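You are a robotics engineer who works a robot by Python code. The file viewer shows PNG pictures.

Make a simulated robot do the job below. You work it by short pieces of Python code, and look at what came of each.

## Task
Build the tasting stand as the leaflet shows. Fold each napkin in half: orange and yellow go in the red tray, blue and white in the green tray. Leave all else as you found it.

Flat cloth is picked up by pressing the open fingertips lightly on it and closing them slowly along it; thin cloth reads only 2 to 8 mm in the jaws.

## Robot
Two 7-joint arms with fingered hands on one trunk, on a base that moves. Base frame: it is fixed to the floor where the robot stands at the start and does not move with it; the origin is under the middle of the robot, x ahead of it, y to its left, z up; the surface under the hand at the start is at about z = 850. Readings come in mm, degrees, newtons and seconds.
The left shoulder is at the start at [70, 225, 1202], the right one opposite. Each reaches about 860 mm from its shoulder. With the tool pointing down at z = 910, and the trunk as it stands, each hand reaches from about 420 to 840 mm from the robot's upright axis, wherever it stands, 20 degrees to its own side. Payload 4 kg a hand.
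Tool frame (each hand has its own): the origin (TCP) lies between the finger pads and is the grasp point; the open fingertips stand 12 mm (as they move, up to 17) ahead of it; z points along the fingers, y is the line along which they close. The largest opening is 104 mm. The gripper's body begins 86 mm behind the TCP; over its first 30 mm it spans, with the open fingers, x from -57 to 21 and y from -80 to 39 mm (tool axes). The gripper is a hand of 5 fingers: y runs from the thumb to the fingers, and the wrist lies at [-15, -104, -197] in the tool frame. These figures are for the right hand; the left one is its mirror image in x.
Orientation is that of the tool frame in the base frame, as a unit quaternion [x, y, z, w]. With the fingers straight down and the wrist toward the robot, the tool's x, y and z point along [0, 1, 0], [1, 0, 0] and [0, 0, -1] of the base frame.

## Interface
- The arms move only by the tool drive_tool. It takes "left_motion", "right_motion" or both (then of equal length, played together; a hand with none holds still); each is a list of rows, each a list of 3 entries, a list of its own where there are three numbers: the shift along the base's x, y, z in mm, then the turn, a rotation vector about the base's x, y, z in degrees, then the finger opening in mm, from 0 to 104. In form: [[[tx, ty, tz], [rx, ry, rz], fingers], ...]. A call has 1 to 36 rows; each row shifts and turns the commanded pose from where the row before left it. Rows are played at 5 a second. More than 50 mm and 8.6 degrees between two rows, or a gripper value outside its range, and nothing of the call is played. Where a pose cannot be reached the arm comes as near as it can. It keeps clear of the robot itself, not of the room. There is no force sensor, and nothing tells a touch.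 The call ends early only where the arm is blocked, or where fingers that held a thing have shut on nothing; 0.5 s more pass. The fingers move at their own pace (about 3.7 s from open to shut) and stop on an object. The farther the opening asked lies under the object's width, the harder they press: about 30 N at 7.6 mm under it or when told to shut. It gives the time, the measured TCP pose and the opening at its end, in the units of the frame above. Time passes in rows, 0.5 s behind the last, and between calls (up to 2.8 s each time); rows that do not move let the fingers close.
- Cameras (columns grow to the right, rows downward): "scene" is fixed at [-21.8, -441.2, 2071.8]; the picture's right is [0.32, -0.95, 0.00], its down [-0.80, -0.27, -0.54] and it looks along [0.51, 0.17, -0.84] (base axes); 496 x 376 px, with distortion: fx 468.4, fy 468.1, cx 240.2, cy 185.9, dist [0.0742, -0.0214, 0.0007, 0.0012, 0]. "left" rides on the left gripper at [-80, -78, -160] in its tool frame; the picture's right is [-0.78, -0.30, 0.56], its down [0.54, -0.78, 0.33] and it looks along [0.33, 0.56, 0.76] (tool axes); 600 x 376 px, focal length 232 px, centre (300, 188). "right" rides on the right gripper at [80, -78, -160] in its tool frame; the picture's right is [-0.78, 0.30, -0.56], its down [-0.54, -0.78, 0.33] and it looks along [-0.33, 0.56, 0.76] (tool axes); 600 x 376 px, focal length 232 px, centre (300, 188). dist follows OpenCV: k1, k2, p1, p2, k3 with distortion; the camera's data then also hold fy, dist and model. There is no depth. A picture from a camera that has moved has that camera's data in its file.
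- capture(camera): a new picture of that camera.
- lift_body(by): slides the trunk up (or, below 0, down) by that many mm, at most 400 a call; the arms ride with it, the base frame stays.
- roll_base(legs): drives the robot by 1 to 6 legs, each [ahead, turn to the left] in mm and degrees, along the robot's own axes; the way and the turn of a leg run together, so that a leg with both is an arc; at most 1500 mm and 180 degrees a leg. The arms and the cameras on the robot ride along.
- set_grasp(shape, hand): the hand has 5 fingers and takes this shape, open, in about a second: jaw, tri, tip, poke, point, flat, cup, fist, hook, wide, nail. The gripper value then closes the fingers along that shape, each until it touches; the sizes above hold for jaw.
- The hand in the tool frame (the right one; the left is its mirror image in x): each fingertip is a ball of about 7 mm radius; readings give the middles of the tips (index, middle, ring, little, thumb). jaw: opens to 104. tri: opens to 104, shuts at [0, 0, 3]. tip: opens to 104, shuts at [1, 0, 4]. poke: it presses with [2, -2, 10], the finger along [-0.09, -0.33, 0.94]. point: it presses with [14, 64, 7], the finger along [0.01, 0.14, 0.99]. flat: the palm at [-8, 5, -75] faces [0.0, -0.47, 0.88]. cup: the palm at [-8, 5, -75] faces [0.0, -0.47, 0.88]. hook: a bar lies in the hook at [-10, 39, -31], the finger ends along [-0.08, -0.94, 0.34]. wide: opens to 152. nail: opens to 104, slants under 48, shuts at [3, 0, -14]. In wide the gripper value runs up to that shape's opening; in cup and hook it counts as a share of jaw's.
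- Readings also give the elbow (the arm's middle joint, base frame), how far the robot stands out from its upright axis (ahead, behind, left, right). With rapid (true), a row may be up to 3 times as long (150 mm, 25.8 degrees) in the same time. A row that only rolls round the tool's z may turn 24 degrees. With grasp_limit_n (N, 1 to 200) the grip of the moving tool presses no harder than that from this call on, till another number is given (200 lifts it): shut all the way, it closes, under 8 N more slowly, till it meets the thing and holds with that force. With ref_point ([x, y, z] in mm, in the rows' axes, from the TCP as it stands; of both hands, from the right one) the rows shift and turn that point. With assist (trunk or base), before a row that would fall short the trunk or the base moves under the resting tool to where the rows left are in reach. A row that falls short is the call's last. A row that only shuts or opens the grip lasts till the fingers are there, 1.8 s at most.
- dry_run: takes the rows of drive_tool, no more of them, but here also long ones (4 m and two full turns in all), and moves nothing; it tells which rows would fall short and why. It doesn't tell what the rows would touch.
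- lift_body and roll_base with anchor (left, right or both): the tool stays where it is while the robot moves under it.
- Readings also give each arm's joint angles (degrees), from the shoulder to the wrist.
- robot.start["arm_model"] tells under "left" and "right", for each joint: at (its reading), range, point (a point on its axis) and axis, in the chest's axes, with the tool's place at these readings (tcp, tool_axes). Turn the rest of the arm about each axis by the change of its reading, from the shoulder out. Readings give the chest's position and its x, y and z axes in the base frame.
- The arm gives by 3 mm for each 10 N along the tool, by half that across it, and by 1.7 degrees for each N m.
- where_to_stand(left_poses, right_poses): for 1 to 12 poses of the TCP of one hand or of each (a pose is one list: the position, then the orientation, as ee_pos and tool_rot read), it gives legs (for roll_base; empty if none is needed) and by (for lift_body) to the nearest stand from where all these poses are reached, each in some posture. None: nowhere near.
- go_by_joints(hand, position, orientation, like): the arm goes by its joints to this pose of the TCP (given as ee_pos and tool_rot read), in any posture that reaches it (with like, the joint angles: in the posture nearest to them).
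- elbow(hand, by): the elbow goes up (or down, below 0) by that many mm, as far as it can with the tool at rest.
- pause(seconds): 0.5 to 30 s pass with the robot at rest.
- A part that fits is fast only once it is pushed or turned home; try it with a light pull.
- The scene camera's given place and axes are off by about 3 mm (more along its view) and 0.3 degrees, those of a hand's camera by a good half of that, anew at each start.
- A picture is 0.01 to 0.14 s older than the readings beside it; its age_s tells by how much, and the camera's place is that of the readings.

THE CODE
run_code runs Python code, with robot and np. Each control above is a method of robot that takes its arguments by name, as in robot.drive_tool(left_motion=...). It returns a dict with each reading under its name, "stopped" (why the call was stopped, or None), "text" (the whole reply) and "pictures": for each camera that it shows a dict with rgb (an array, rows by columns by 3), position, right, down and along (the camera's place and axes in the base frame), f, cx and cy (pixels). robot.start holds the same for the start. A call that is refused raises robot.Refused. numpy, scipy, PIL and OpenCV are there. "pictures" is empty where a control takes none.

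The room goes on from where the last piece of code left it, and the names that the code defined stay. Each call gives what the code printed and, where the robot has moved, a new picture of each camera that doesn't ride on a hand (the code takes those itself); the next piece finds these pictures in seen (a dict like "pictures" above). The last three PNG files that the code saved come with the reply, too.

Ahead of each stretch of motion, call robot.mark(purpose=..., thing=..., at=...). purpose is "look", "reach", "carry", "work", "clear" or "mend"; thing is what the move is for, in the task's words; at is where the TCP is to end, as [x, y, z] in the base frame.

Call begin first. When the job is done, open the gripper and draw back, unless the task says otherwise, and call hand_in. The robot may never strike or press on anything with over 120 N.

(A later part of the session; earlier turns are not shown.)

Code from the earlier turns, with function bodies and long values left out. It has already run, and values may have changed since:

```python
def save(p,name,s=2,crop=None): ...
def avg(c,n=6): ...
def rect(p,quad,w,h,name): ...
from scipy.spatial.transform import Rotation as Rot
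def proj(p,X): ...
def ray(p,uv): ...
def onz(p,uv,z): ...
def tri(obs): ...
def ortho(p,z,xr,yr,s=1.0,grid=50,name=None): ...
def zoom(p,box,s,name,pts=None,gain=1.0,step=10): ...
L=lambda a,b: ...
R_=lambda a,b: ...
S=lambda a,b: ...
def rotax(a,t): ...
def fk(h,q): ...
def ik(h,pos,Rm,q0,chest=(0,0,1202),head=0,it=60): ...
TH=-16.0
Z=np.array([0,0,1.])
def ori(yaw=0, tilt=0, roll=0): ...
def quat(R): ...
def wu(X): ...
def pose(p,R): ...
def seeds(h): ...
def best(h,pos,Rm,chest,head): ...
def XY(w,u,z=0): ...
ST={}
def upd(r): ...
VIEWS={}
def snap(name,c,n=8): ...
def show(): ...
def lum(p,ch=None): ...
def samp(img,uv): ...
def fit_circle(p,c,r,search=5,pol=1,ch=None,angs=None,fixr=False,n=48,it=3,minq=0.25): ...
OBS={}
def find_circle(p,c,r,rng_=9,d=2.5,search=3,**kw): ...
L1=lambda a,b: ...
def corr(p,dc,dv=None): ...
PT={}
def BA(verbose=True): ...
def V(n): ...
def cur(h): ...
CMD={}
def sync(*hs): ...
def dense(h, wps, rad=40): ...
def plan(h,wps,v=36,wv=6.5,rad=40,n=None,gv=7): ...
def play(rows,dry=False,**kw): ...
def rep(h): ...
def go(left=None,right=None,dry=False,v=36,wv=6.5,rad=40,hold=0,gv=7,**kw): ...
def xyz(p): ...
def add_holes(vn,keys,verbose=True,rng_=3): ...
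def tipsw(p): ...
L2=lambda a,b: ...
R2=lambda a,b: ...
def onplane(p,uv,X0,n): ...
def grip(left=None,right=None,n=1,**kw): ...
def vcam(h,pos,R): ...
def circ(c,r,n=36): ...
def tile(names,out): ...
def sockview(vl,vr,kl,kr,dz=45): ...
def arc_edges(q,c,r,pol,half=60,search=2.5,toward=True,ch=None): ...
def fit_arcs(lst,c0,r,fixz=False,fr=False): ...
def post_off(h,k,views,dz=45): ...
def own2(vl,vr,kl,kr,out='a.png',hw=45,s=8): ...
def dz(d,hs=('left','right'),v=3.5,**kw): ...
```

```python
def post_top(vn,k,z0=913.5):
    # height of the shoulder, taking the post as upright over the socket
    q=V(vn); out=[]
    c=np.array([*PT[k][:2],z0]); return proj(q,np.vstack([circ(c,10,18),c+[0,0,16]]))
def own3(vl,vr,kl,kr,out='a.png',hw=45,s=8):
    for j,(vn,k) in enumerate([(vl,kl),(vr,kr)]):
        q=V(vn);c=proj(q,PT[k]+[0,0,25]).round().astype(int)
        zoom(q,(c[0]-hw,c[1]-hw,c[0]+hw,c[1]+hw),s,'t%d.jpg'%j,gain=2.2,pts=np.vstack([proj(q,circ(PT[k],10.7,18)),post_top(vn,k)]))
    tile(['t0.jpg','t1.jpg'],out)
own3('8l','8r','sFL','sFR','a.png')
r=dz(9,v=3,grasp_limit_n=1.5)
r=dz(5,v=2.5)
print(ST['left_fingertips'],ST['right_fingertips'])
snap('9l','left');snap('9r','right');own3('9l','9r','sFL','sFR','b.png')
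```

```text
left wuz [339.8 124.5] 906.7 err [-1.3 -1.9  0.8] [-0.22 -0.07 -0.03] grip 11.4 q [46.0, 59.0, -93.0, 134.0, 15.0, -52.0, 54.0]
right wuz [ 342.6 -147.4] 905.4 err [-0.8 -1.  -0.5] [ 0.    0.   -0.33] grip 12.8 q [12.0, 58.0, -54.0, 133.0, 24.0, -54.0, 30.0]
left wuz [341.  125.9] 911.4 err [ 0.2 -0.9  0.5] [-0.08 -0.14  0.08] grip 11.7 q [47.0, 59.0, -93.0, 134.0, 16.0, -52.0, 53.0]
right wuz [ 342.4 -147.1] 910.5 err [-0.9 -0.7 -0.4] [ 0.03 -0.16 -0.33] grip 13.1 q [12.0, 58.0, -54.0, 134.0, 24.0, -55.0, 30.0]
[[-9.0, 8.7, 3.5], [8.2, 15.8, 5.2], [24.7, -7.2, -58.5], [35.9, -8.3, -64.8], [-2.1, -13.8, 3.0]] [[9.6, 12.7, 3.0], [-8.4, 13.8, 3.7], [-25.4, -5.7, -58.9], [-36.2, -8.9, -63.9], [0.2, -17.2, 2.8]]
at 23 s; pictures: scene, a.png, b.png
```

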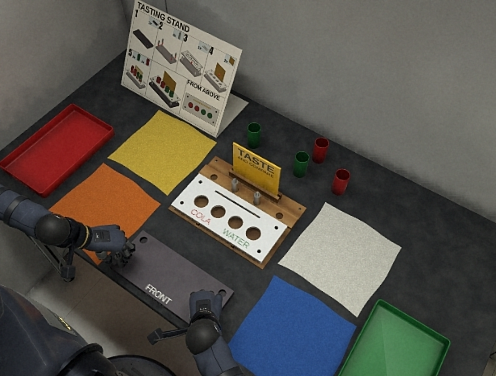

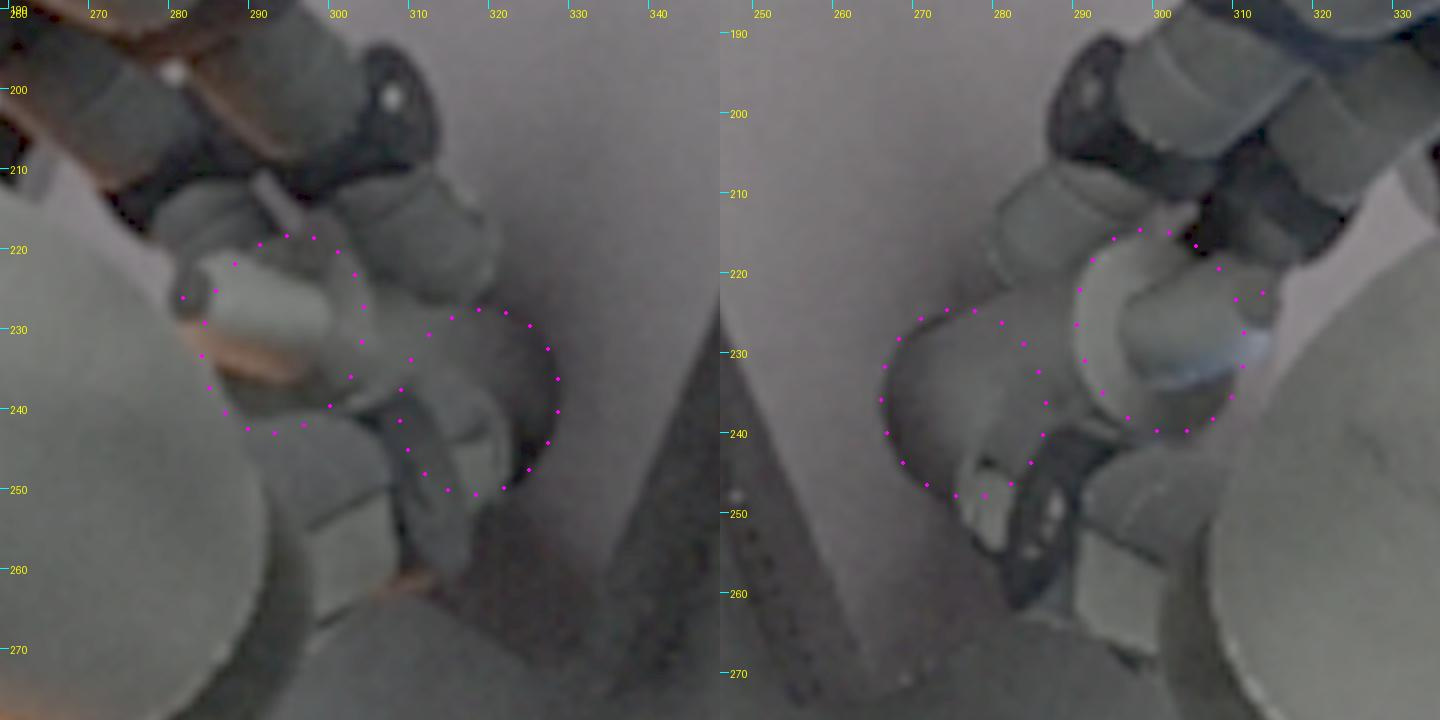

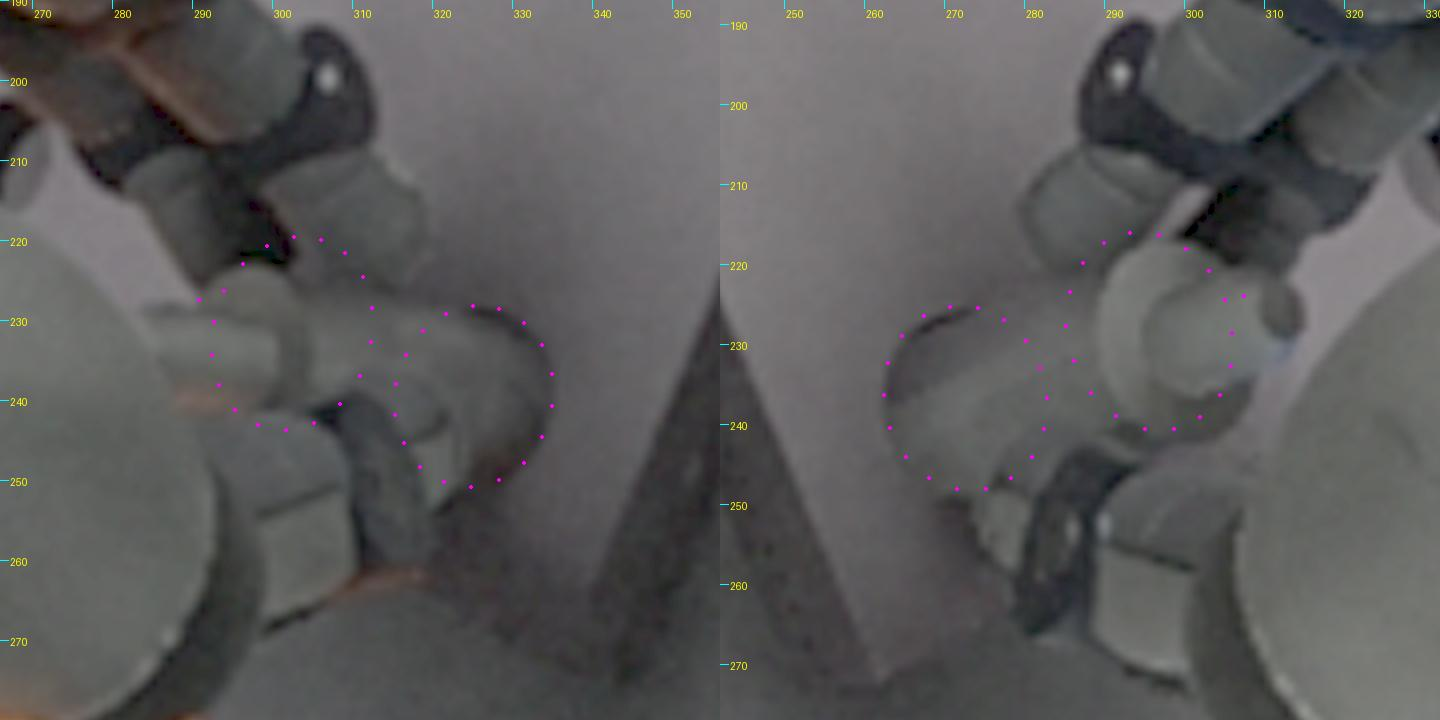

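```python
q=V('2l')
rect(q,np.array([[-5,520],[287,97],[625,445],[225,700]])/2.5-0.3,1500,1050,'a.png')
save(VIEWS['9l'],'l.png',2.5)
```

```text
at 23 s; pictures: a.png, l.png
```

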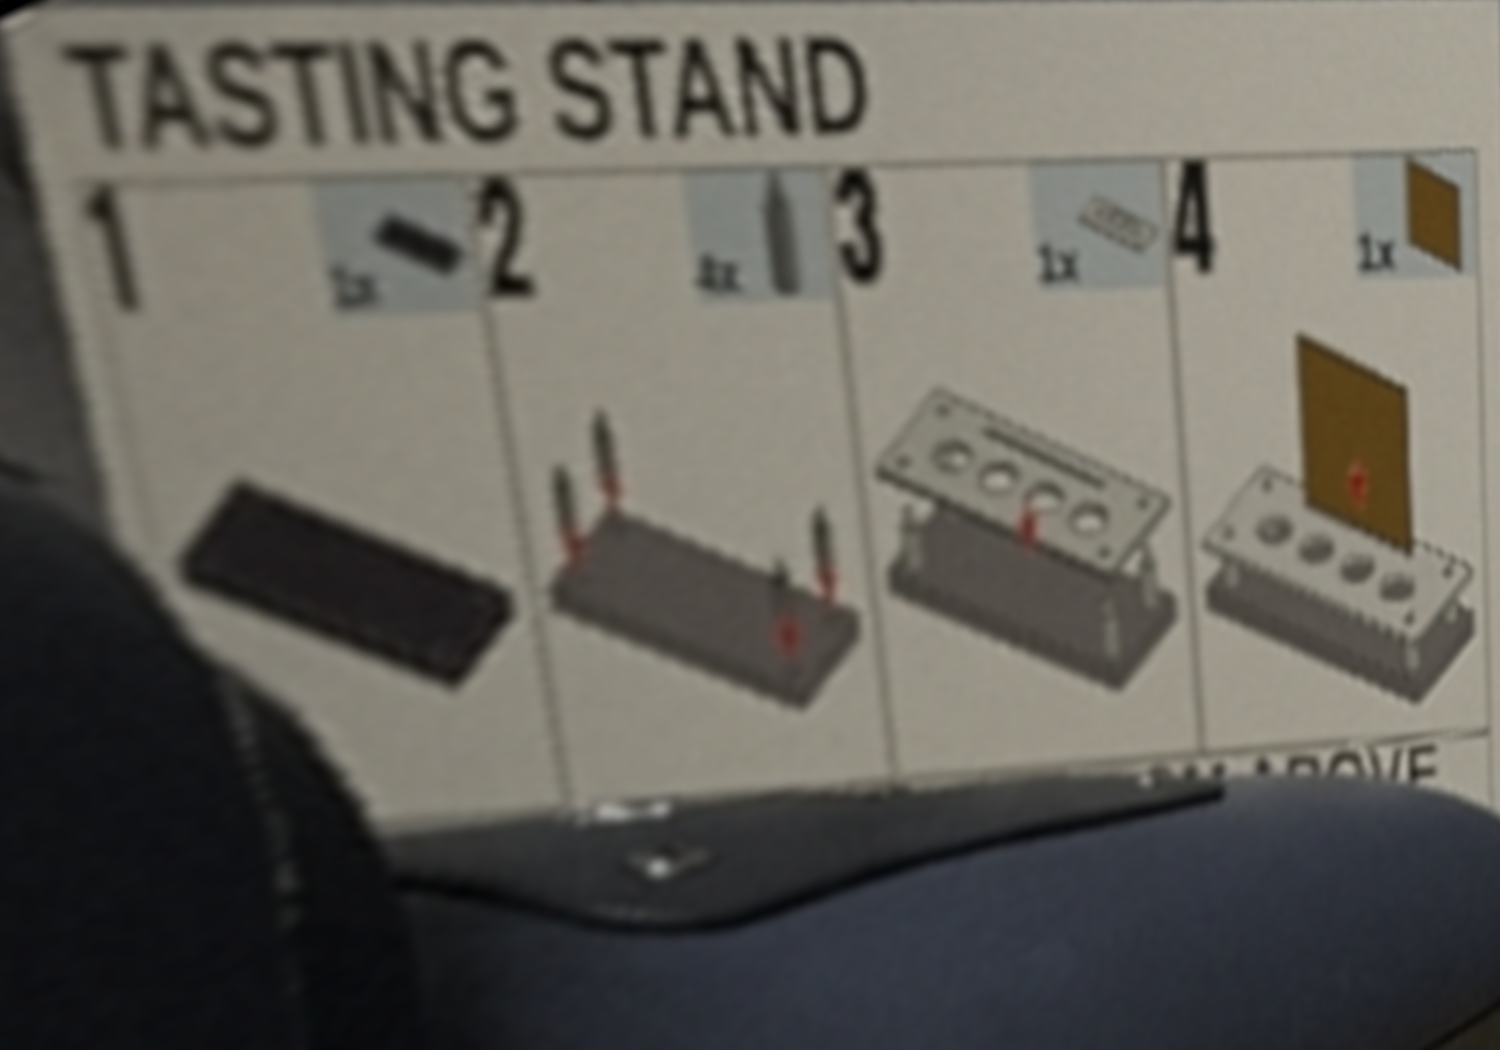

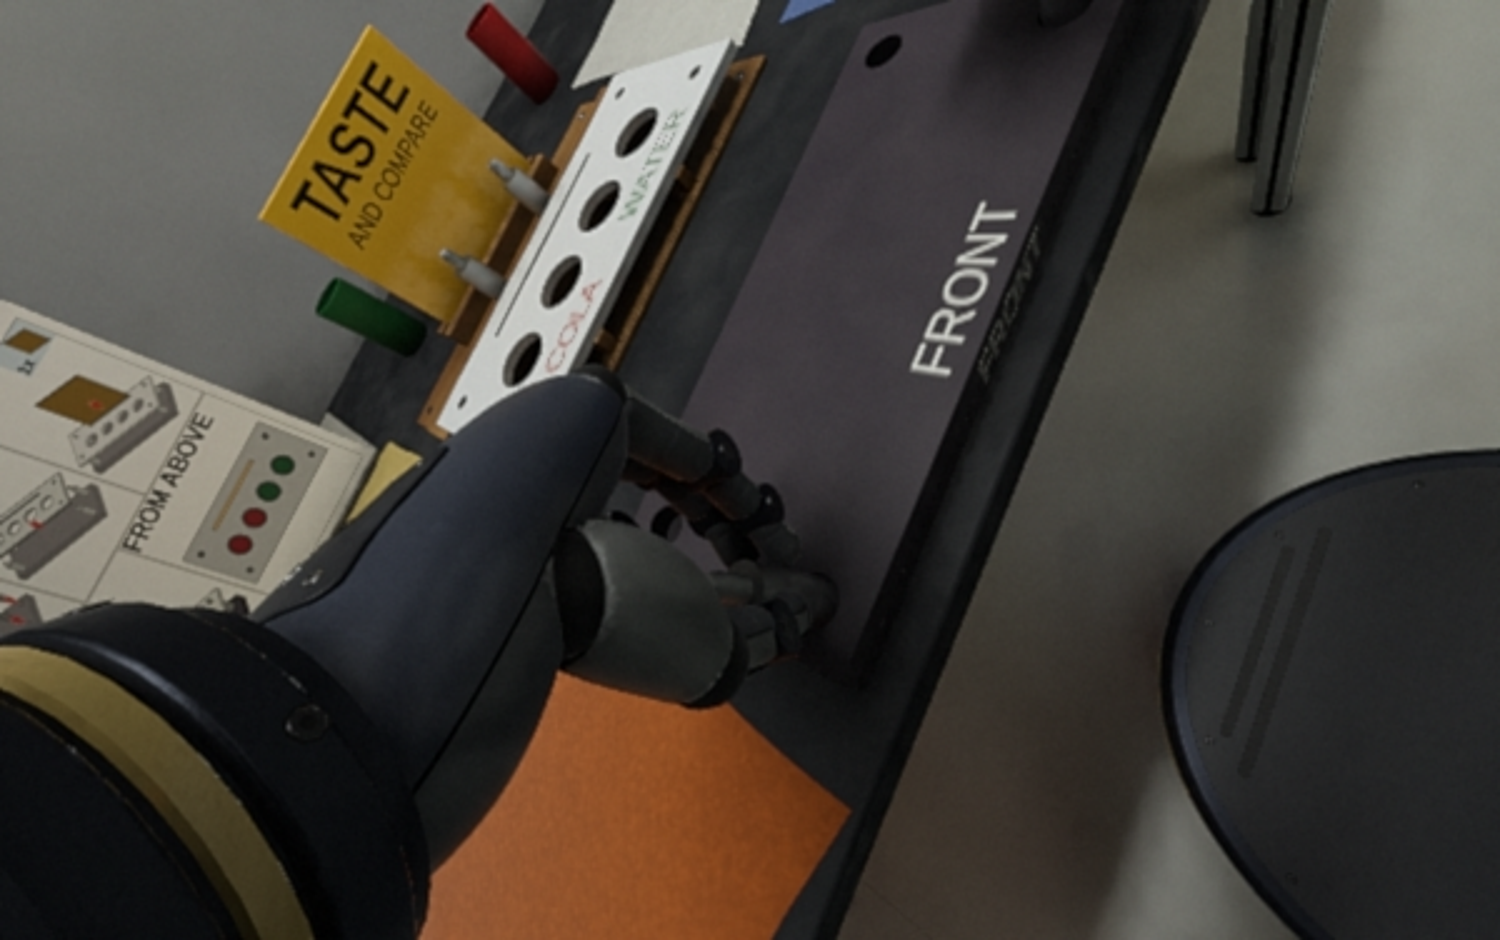

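```python
robot.mark(purpose='work',thing='post',at=xyz(PT['sFR']+[0,0,30]))
z3=[0,0,0]
r=play({'left':[[[0,0,-2.5],z3,0],[[0,0,-2.5],z3,0],[z3,z3,22],[z3,z3,32],[z3,z3,32]],'right':[[[0,0,-2.5],z3,0],[[0,0,-2.5],z3,0],[z3,z3,0],[z3,z3,0],[z3,z3,0]]},grasp_limit_n=30)
print(ST['right_fingertips'])
r=dz(-13,('right',),v=3.5)
print(ST['right_fingertips'])
snap('10l','left');snap('10r','right');own3('10l','10r','sFL','sFR','a.png')
```

```text
left wuz [340.6 126.3] 906.1 err [-0.1 -0.4  0.2] [-0.19 -0.18  0.08] grip 29.1 q [46.0, 59.0, -93.0, 133.0, 15.0, -52.0, 54.0]
right wuz [ 342.3 -146.5] 905.6 err [-0.9 -0.1 -0.3] [ 0.    0.   -0.33] grip 8.3 q [12.0, 58.0, -54.0, 133.0, 24.0, -54.0, 30.0]
[[10.3, 9.5, 3.1], [-8.4, 13.8, 3.7], [-24.7, -4.5, -65.6], [-36.4, -6.5, -70.2], [2.4, -12.3, 1.8]]
right wuz [ 341.  -144.8] 902.0 err [-1.6  1.9  9.1] [ 0.29 -0.6  -0.08] grip 9.4 q [11.0, 58.0, -54.0, 132.0, 23.0, -53.0, 29.0]
[[9.9, 7.6, 3.8], [-11.1, 13.5, 2.9], [-24.7, -4.5, -65.6], [-36.4, -6.5, -70.2], [2.4, -10.7, 1.3]]
at 26 s; pictures: scene, a.png
```

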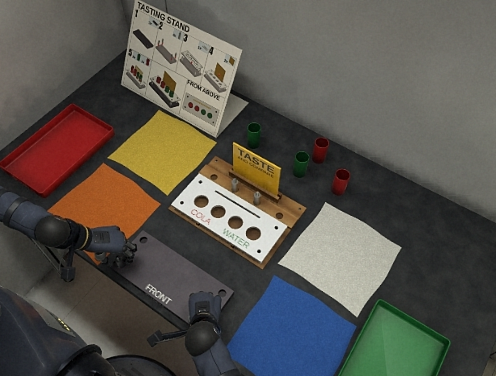

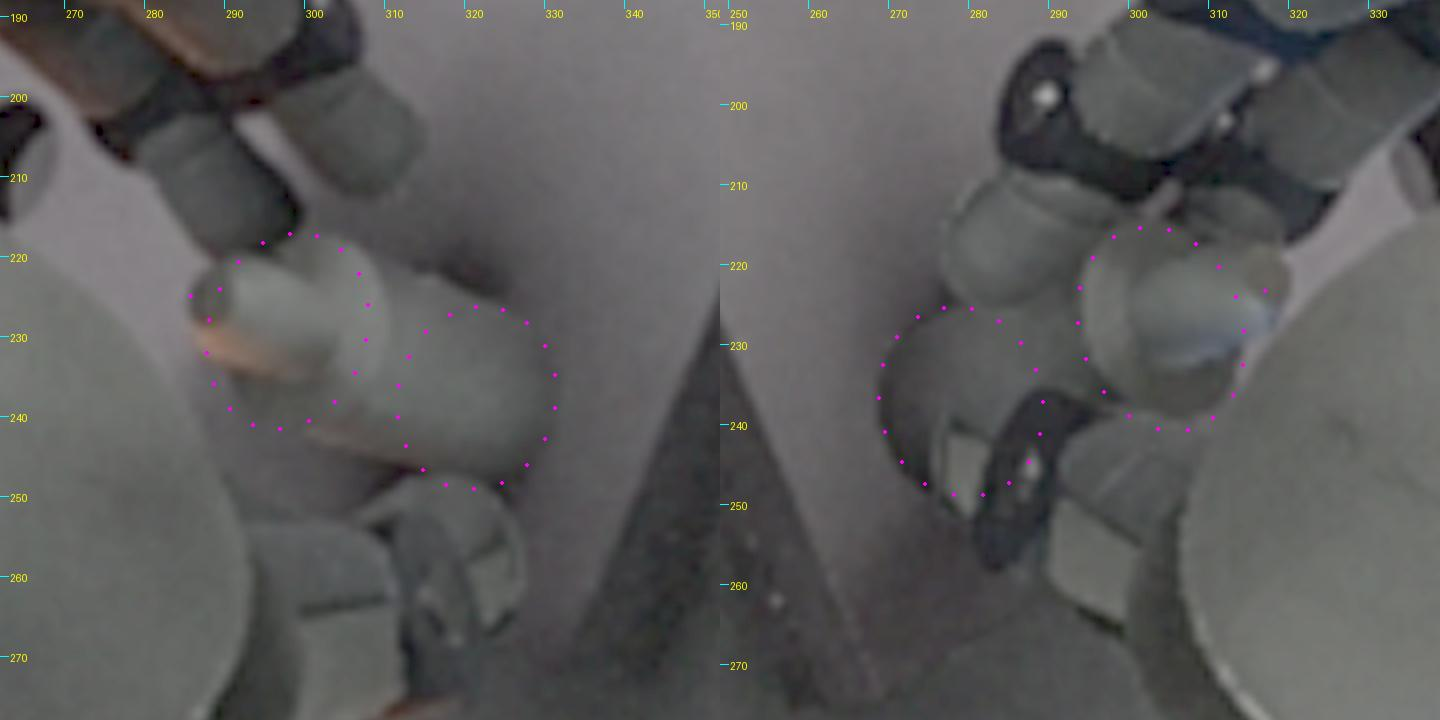

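```python
r=dz(10,('right',),v=5,grasp_limit_n=1)
r=dz(4,('right',),v=2)
print(ST['right_fingertips'])
snap('11l','left');snap('11r','right');own3('11l','11r','sFL','sFR','a.png')
add_holes('11l',['sBR']);add_holes('11r',['sBL']);add_holes('9l',['sBR']);add_holes('9r',['sBL'])
for k in list(OBS):
    if k[0] in('11l','11r','9l','9r'): del OBS[k]
```

```text
right wuz [ 342.4 -146.8] 902.8 err [-0.8 -0.4 -0.1] [ 0.    0.   -0.33] grip 13.6 q [12.0, 58.0, -54.0, 133.0, 24.0, -54.0, 29.0]
right wuz [ 342.4 -146.9] 906.3 err [-0.9 -0.5 -0.6] [ 0.    0.   -0.33] grip 15.6 q [12.0, 58.0, -54.0, 133.0, 24.0, -54.0, 30.0]
[[7.6, 10.7, 3.6], [-8.5, 15.3, 3.8], [-24.9, -6.5, -57.9], [-36.6, -6.9, -63.2], [1.0, -15.9, 3.0]]
11l sBR [ 0.3 -0.8  0. ] 9.91 0.35 48
11r sBL [-0.3 -0.4  0. ] 10.13 0.32 48
9l sBR [ 0.4 -0.6  0. ] 9.94 0.25 48
9r sBL [-0.  -0.3  0. ] 10.19 0.29 48
at 28 s; pictures: scene, a.png
```

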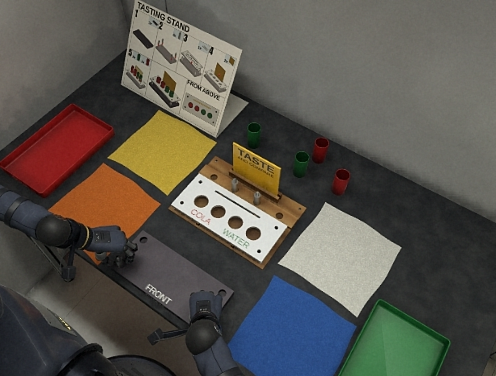

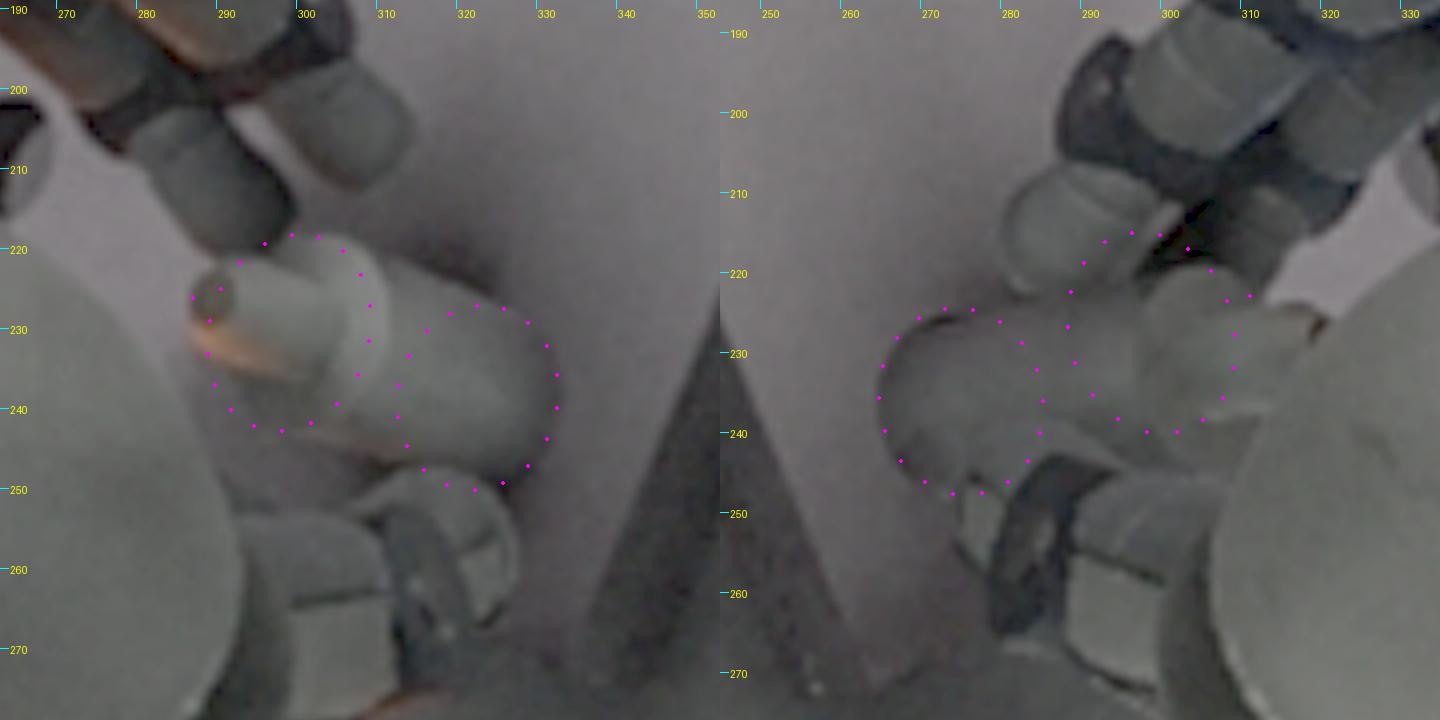

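```python
r=play({'right':[[[0,0,-2.5],z3,0],[[0,0,-2.5],z3,0],[z3,z3,22],[z3,z3,33],[z3,z3,33]]},grasp_limit_n=12)
robot.mark(purpose='reach',thing='post',at=xyz(XY(720,-64.4,902.5)))
R5=ori(TH,5)
rw=[(CMD['right'][0]+[0,0,55],None,34),(XY(640,-66,965),R5,34),(XY(717.5,-64.4,947),R5,34)]
lw=[(CMD['left'][0]+[0,0,55],None,34),(XY(470,150,985),ori(TH-20,3),34)]
r=go(lw,rw,v={'left':[14,30],'right':[14,36,22]},rad=20)
snap('12l','left');snap('12r','right');save(VIEWS['12r'],'r.png',2.5);save(VIEWS['12l'],'l.png',2.5);zoom(snap('12s','scene'),(90,120,330,350),5,'s.png',gain=1.5)
```

```text
right wuz [ 342.7 -146.9] 901.8 err [-0.6 -0.6 -0.1] [ 0.    0.   -0.33] grip 33.2 q [12.0, 58.0, -54.0, 133.0, 23.0, -54.0, 29.0]
left wuz [470.6 149.8] 985.4 err [ 0.6 -0.3  0.4] [0.04 0.01 0.16] grip 30.6 q [60.0, 56.0, -84.0, 126.0, 31.0, -62.0, 61.0]
right wuz [716.9 -65.1] 947.4 err [-0.8 -0.5  0.4] [ 0.2  -0.1  -0.02] grip 33.3 q [52.0, 7.0, -49.0, 60.0, 14.0, -62.0, 42.0]
at 34 s; pictures: scene, r.png, l.png, s.png
```

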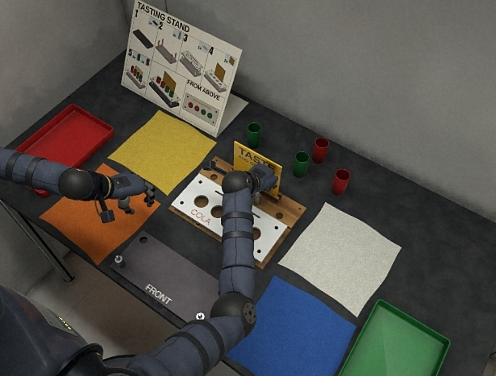

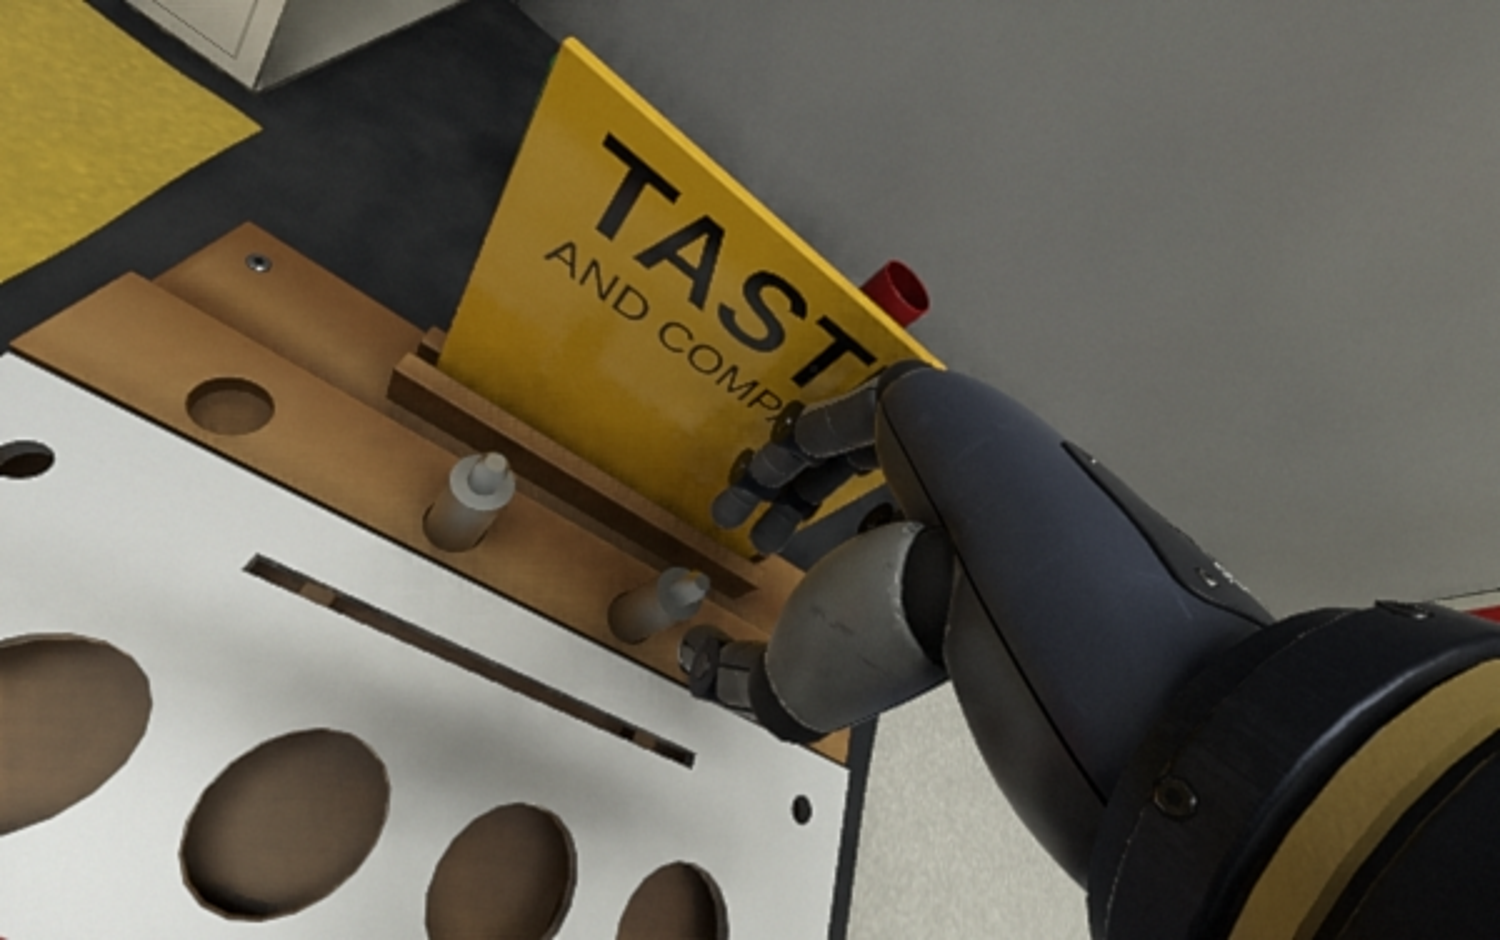

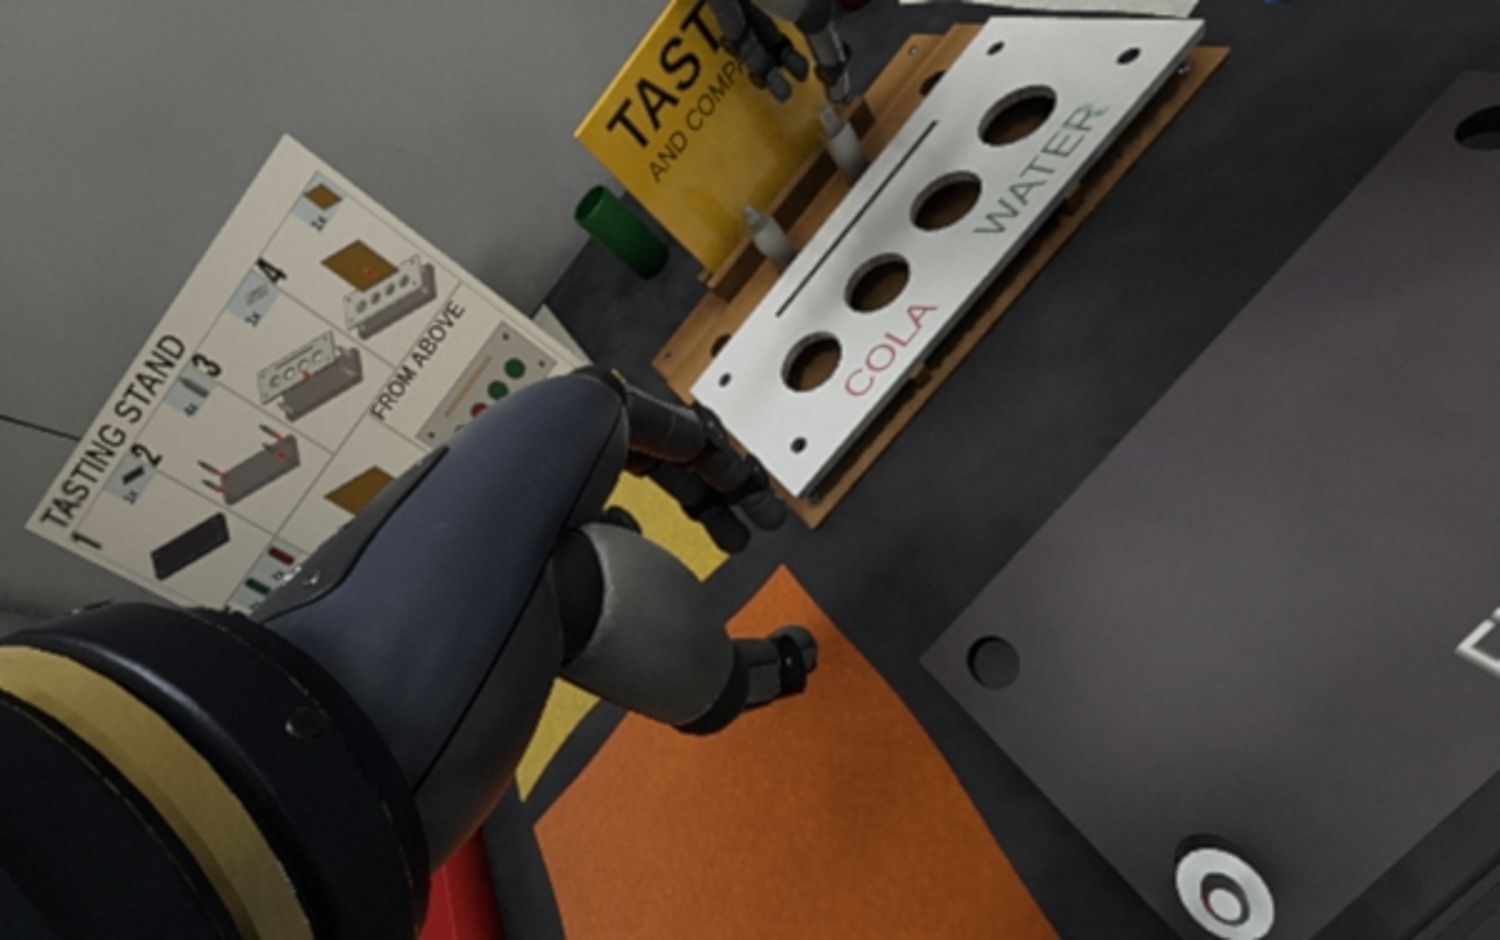

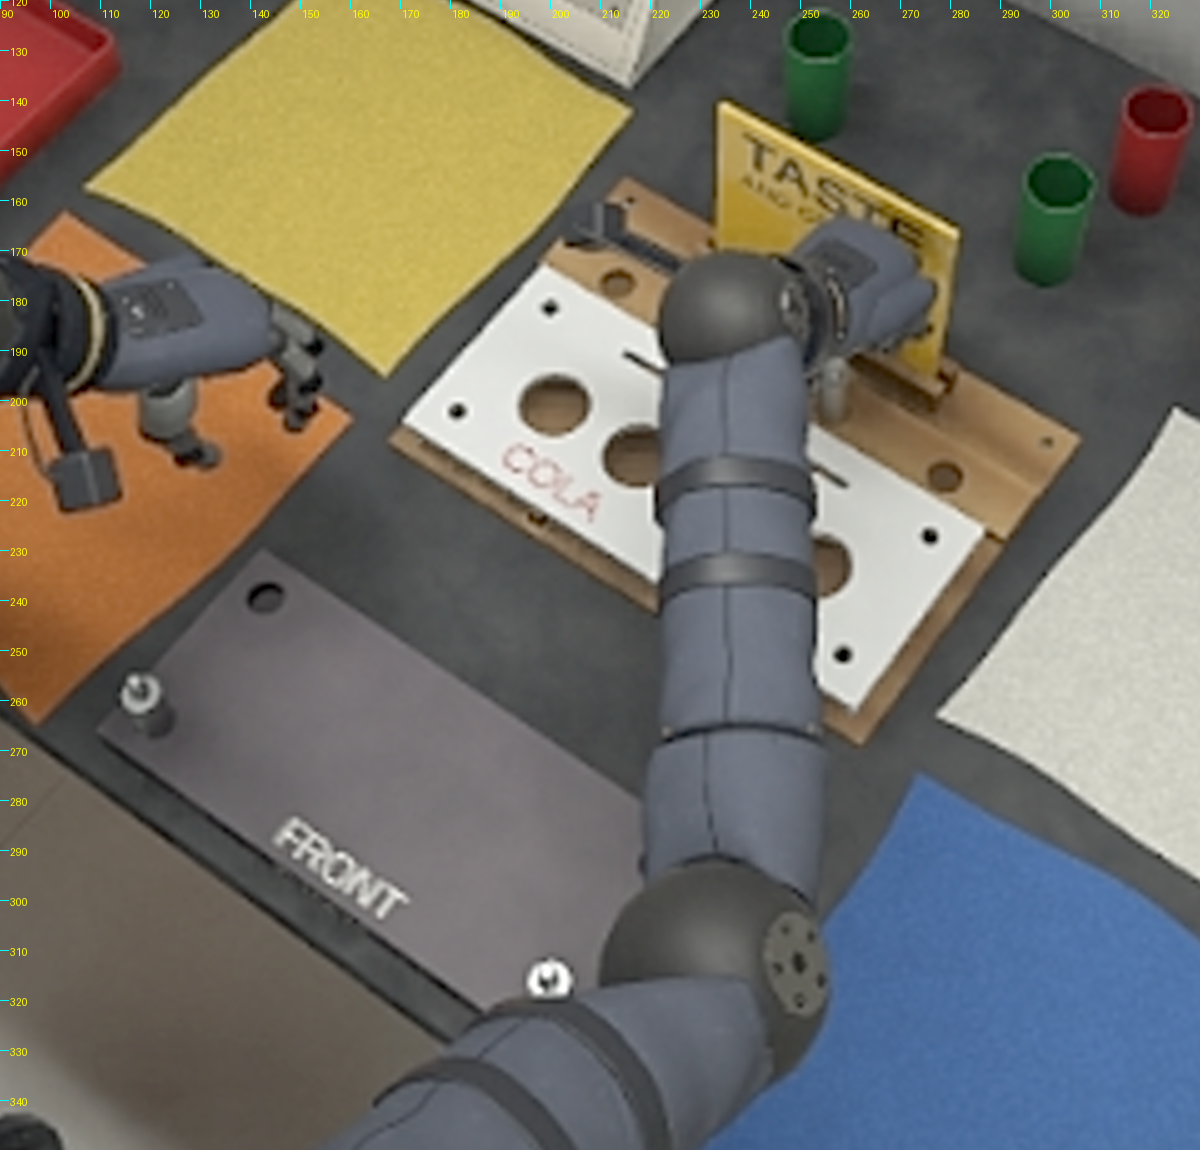

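```python
r=go(right=[(XY(719.5,-63.9,925),),(XY(720.3,-63.9,902.8),)],v=[14,10],rad=5)
r=grip(right=0,grasp_limit_n=14)
snap('13r','right');q=V('13r');zoom(q,(200,130,360,290),5,'b.png',gain=1.6,pts=proj(q,np.vstack([tipsw(q),PT['p3'],circ(PT['q3'],10,18)])))
```

```text
right wuz [719.7 -64.1] 902.0 err [-0.7 -0.  -0.8] [ 0.13 -0.01 -0.03] grip 33.3 q [50.0, 5.0, -49.0, 53.0, 12.0, -55.0, 42.0]
right wuz [719.8 -64.3] 902.3 err [-0.6 -0.2 -0.5] [ 0.13 -0.01 -0.03] grip 10.9 q [50.0, 5.0, -49.0, 53.0, 12.0, -55.0, 42.0]
right [[9.0, 13.0, 3.4], [-8.3, 9.8, 4.3], [-25.1, -8.2, -61.5], [-35.1, -8.3, -66.6], [0.0, -15.8, 3.4]]
at 37 s; pictures: scene, b.png
```

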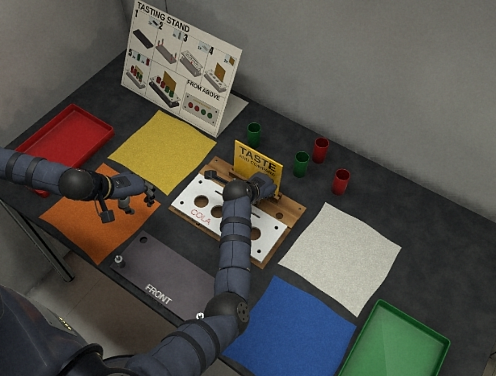

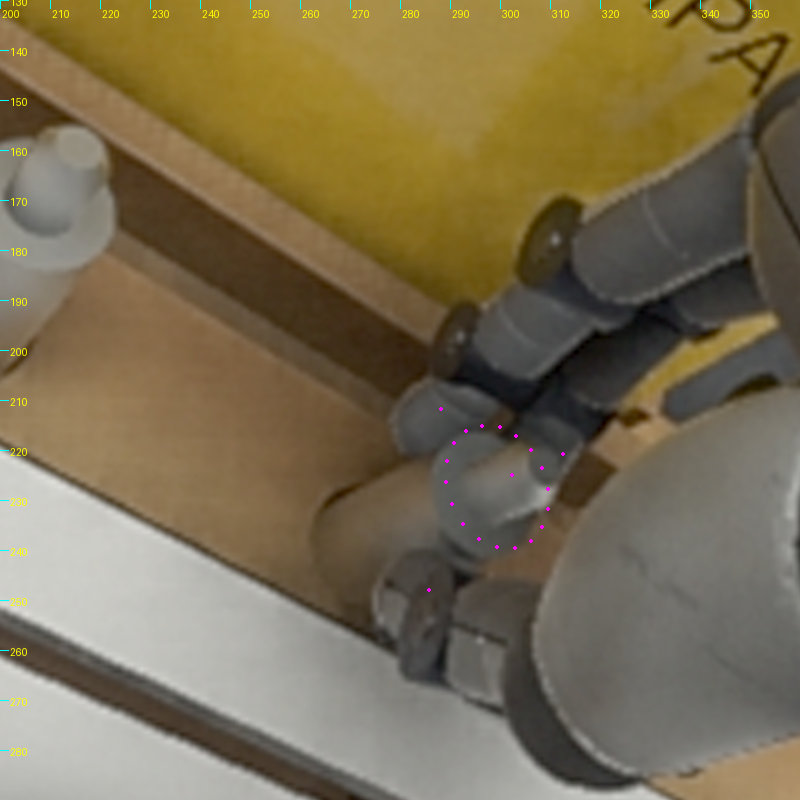

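```python
def simrows(h,rows):
    p,R=CMD[h];out=[]
    for x in rows: p=p+x[0]; R=Rot.from_rotvec(np.radians(x[1])).as_matrix()@R; out.append((p,R))
    return out
def hpts(h,p,R):
    s=1 if h=='right' else -1
    return p+np.array([[0,0,0],[0,0,-86],[80*s,-78,-160],[40*s,-90,-175],[-15*s,-104,-197],[0,-60,-86]])@R.T
def gap(lw,rw,v,rad):
    d={'left':lw,'right':rw}; vs={h:(v[h] if isinstance(v,dict) else v) for h in d}
    n=max(len(plan(h,w,vs[h],6.5,rad)[0]) for h,w in d.items())
    S_={h:simrows(h,plan(h,w,vs[h],6.5,rad,n)[0]) for h,w in d.items()}
    return [int(np.linalg.norm(hpts('left',*a)[:,None]-hpts('right',*b)[None],axis=2).min()) for a,b in zip(S_['left'],S_['right'])]
rw=[(CMD['right'][0]+[0,0,20],),(CMD['right'][0]+[0,0,52],),(PT['sBR']+[0,0,85],ori(TH+35,5)),(PT['sBR']+[0,0,52],)]
lw=[(XY(620,140,985),R5,36),(XY(700,25,962),R5,37),(XY(717.5,15,947),R5,37)]
v={'left':[20,20,12],'right':[9,20,40,15]}
print(gap(lw,rw,v,25))
robot.mark(purpose='carry',thing='post',at=xyz(PT['sBR']+[0,0,32]))
if min(gap(lw,rw,v,25))>90:
    r=go(lw,rw,v=v,rad=25)
    snap('14l','left');snap('14r','right',16);save(VIEWS['14l'],'l.png',2.5);save(VIEWS['14r'],'r.png',2.5)
```

```text
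[204, 189, 175, 162, 152, 142, 105, 87, 96, 119, 153, 158, 171, 191, 216, 225, 231, 235]
at 37 s; pictures: none, as the robot has not moved
```

```python
lw=[(XY(640,170,985),R5,36),(XY(700,30,962),R5,37),(XY(717.5,15,947),R5,37)]
v={'left':[18,24,12],'right':[9,20,40,15]}
g=gap(lw,rw,v,25);print(g)
if min(g)>95:
    r=go(lw,rw,v=v,rad=25)
    snap('14l','left');snap('14r','right',16);save(VIEWS['14l'],'l.png',2.5);save(VIEWS['14r'],'r.png',2.5)
```

```text
[205, 194, 183, 175, 169, 165, 137, 121, 127, 146, 165, 186, 184, 191, 205, 221, 227, 232, 235]
left wuz [718.   13.8] 947.3 err [ 0.2 -1.2  0.3] [-0.27  0.13  0.21] grip 34.2 q [67.0, 6.0, -80.0, 54.0, 31.0, -56.0, 61.0]
right wuz [ 431.2 -147. ] 925.4 err [-0.5 -0.3 -0.5] [ 0.28  0.28 -0.15] grip 10.0 q [20.0, 53.0, -50.0, 124.0, 31.0, -53.0, 27.0]
at 42 s; pictures: scene, l.png, r.png
```

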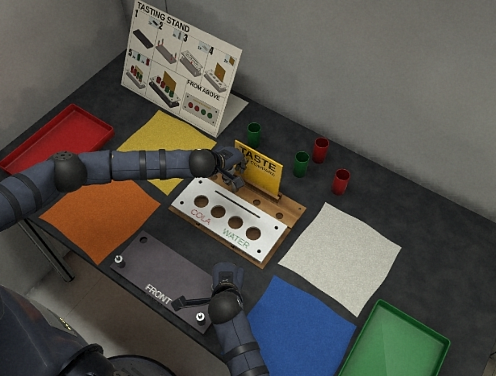

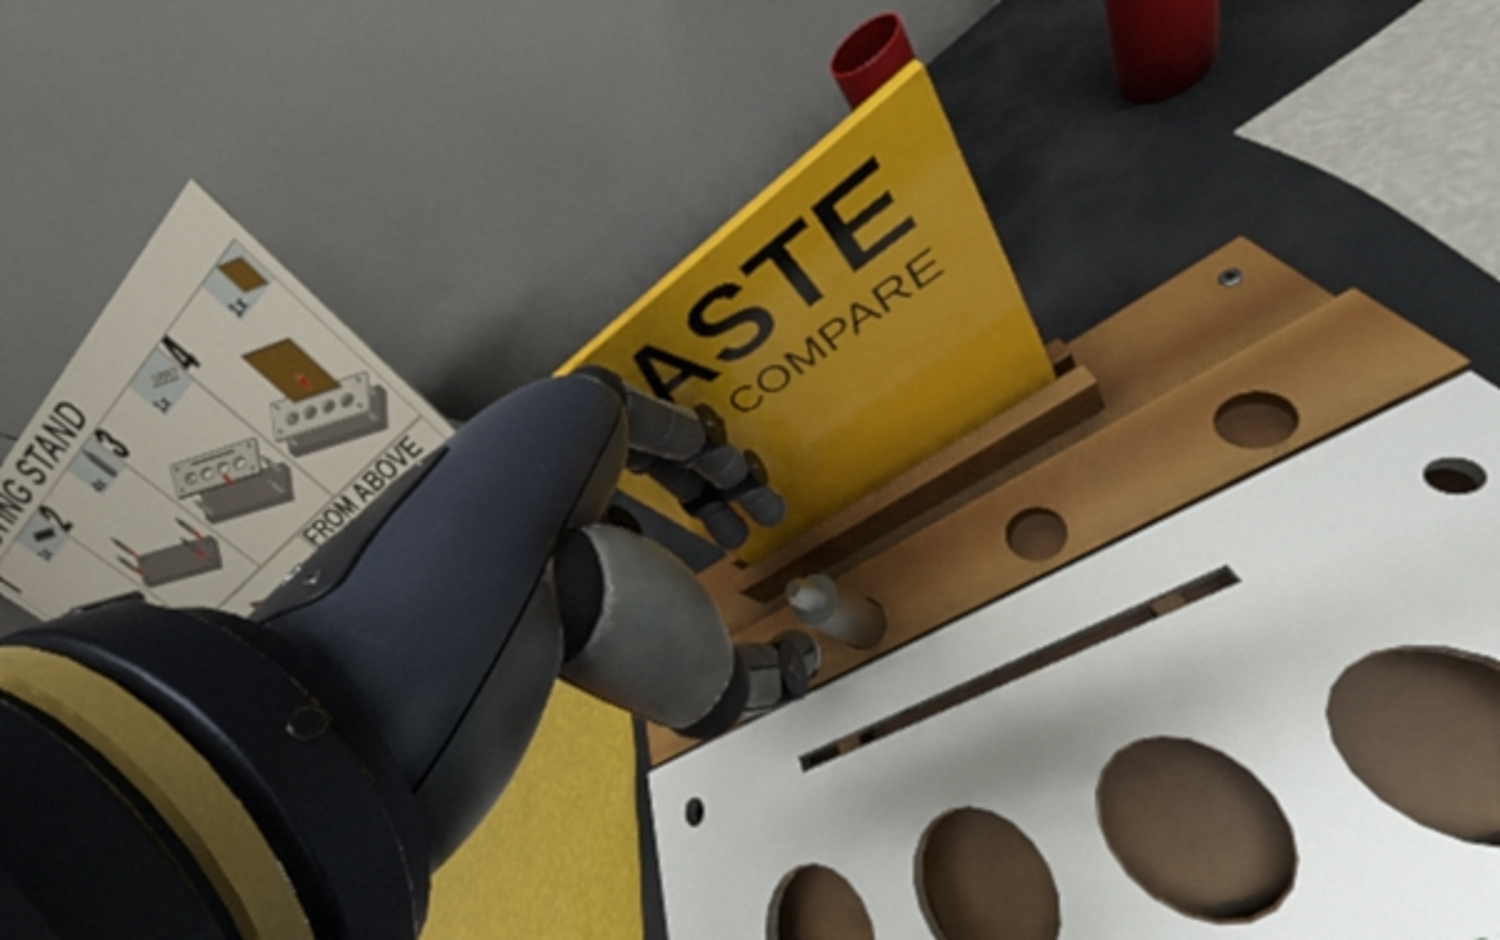

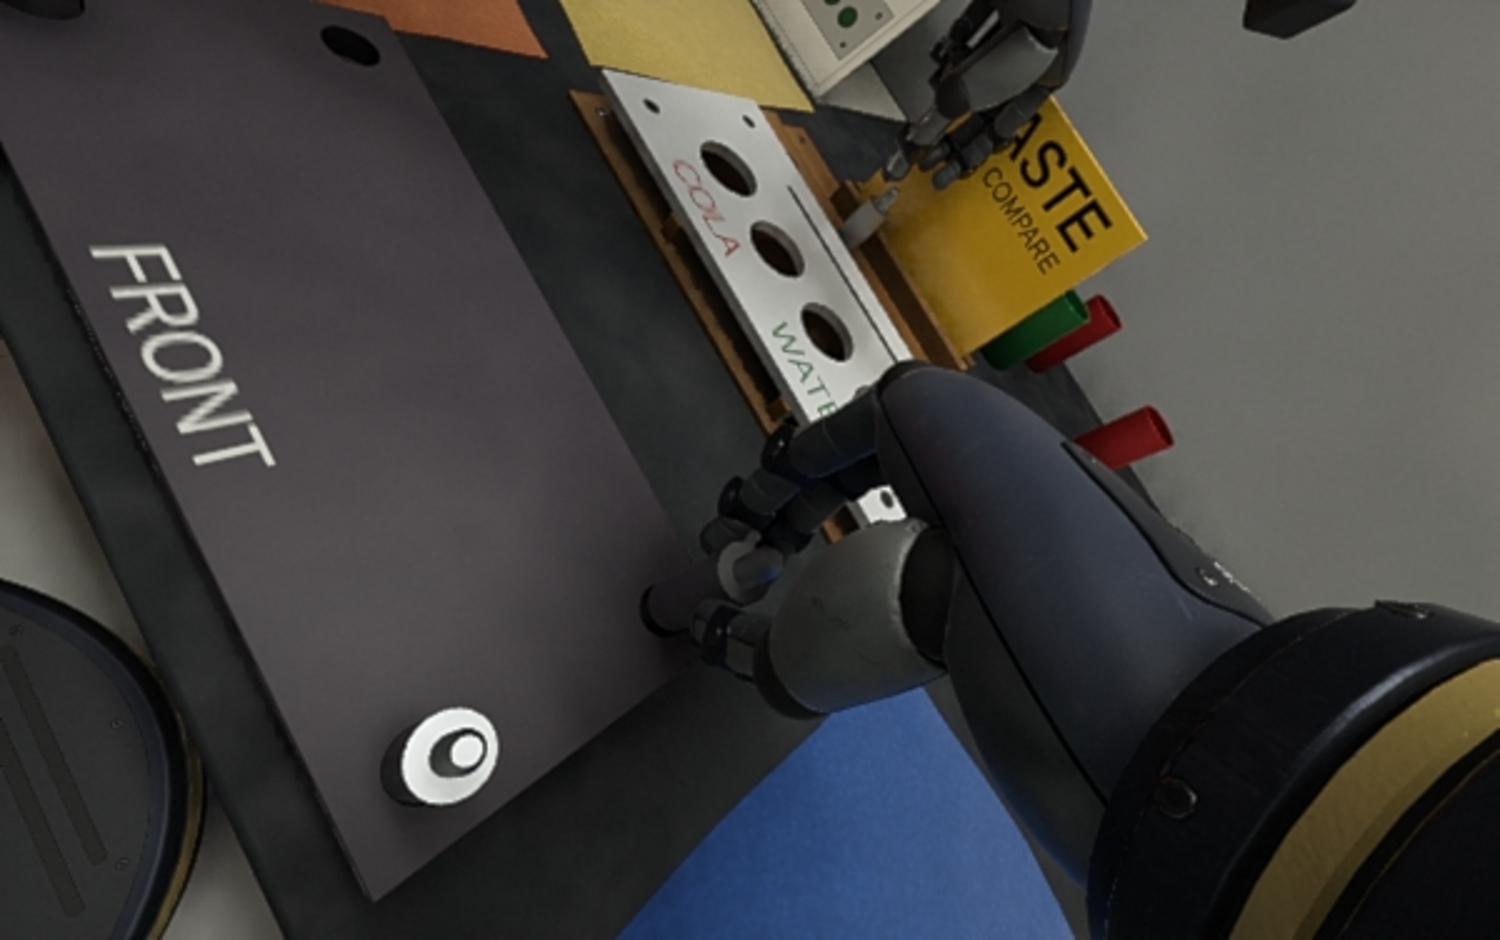

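```python
def post_off1(h,k,vn,dz=44.6):
    q=V(vn); pb=cur(h)[0]-[0,0,dz]
    for i in range(2):
        a,ra=fit_arcs([(q,arc_edges(q,pb,10,-1,half=70,search=2.5))],pb,10,fixz=True); pb=np.r_[a[:2],pb[2]]
    b,rb=fit_arcs([(q,arc_edges(q,PT[k],10.7,1,half=75,search=2))],PT[k],10.7,fixz=True)
    b=np.r_[b[:2],PT[k][2]]
    print('end',wu(pb),round(ra,2),'socket',wu(b),round(rb,2),'model',wu(PT[k]),'shift',wu(b-pb))
    c=proj(q,PT[k]+[0,0,25]).round().astype(int)
    zoom(q,(c[0]-40,c[1]-35,c[0]+40,c[1]+35),12,'a.png',gain=2.4,pts=proj(q,np.vstack([circ(b,10.7,18),circ(pb,10,36),circ(pb+[0,0,52.3],10,36)])))
    d=b-pb; d[2]=0; return d
dR=post_off1('right','sBR','14r')
for vn,k in[('14r','sFR'),('12l','sFL')]:
    for z in(912,913.5,915):
        f=fit_circle(V(vn),[*PT[k][:2],z],10,3,pol=-1); print(vn,z,wu(f['c']),round(f['r'],2),round(f['rms'],2),f['n'])
```

```text
end [ 431.5 -146. ] 0.15 socket [ 431.7 -146.7] 0.08 model [ 431.6 -146.6] shift [ 0.2 -0.7]
14r 912 [ 341.5 -146.2] 10.17 0.06 48
14r 913.5 [ 341.3 -146.1] 10.07 0.06 48
14r 915 [ 341. -146.] 9.98 0.05 48
12l 912 [340.9 126.5] 10.21 0.08 37
12l 913.5 [341.1 126.3] 10.13 0.07 36
12l 915 [341.2 126.2] 10.07 0.07 36
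at 42 s; pictures: a.png
```

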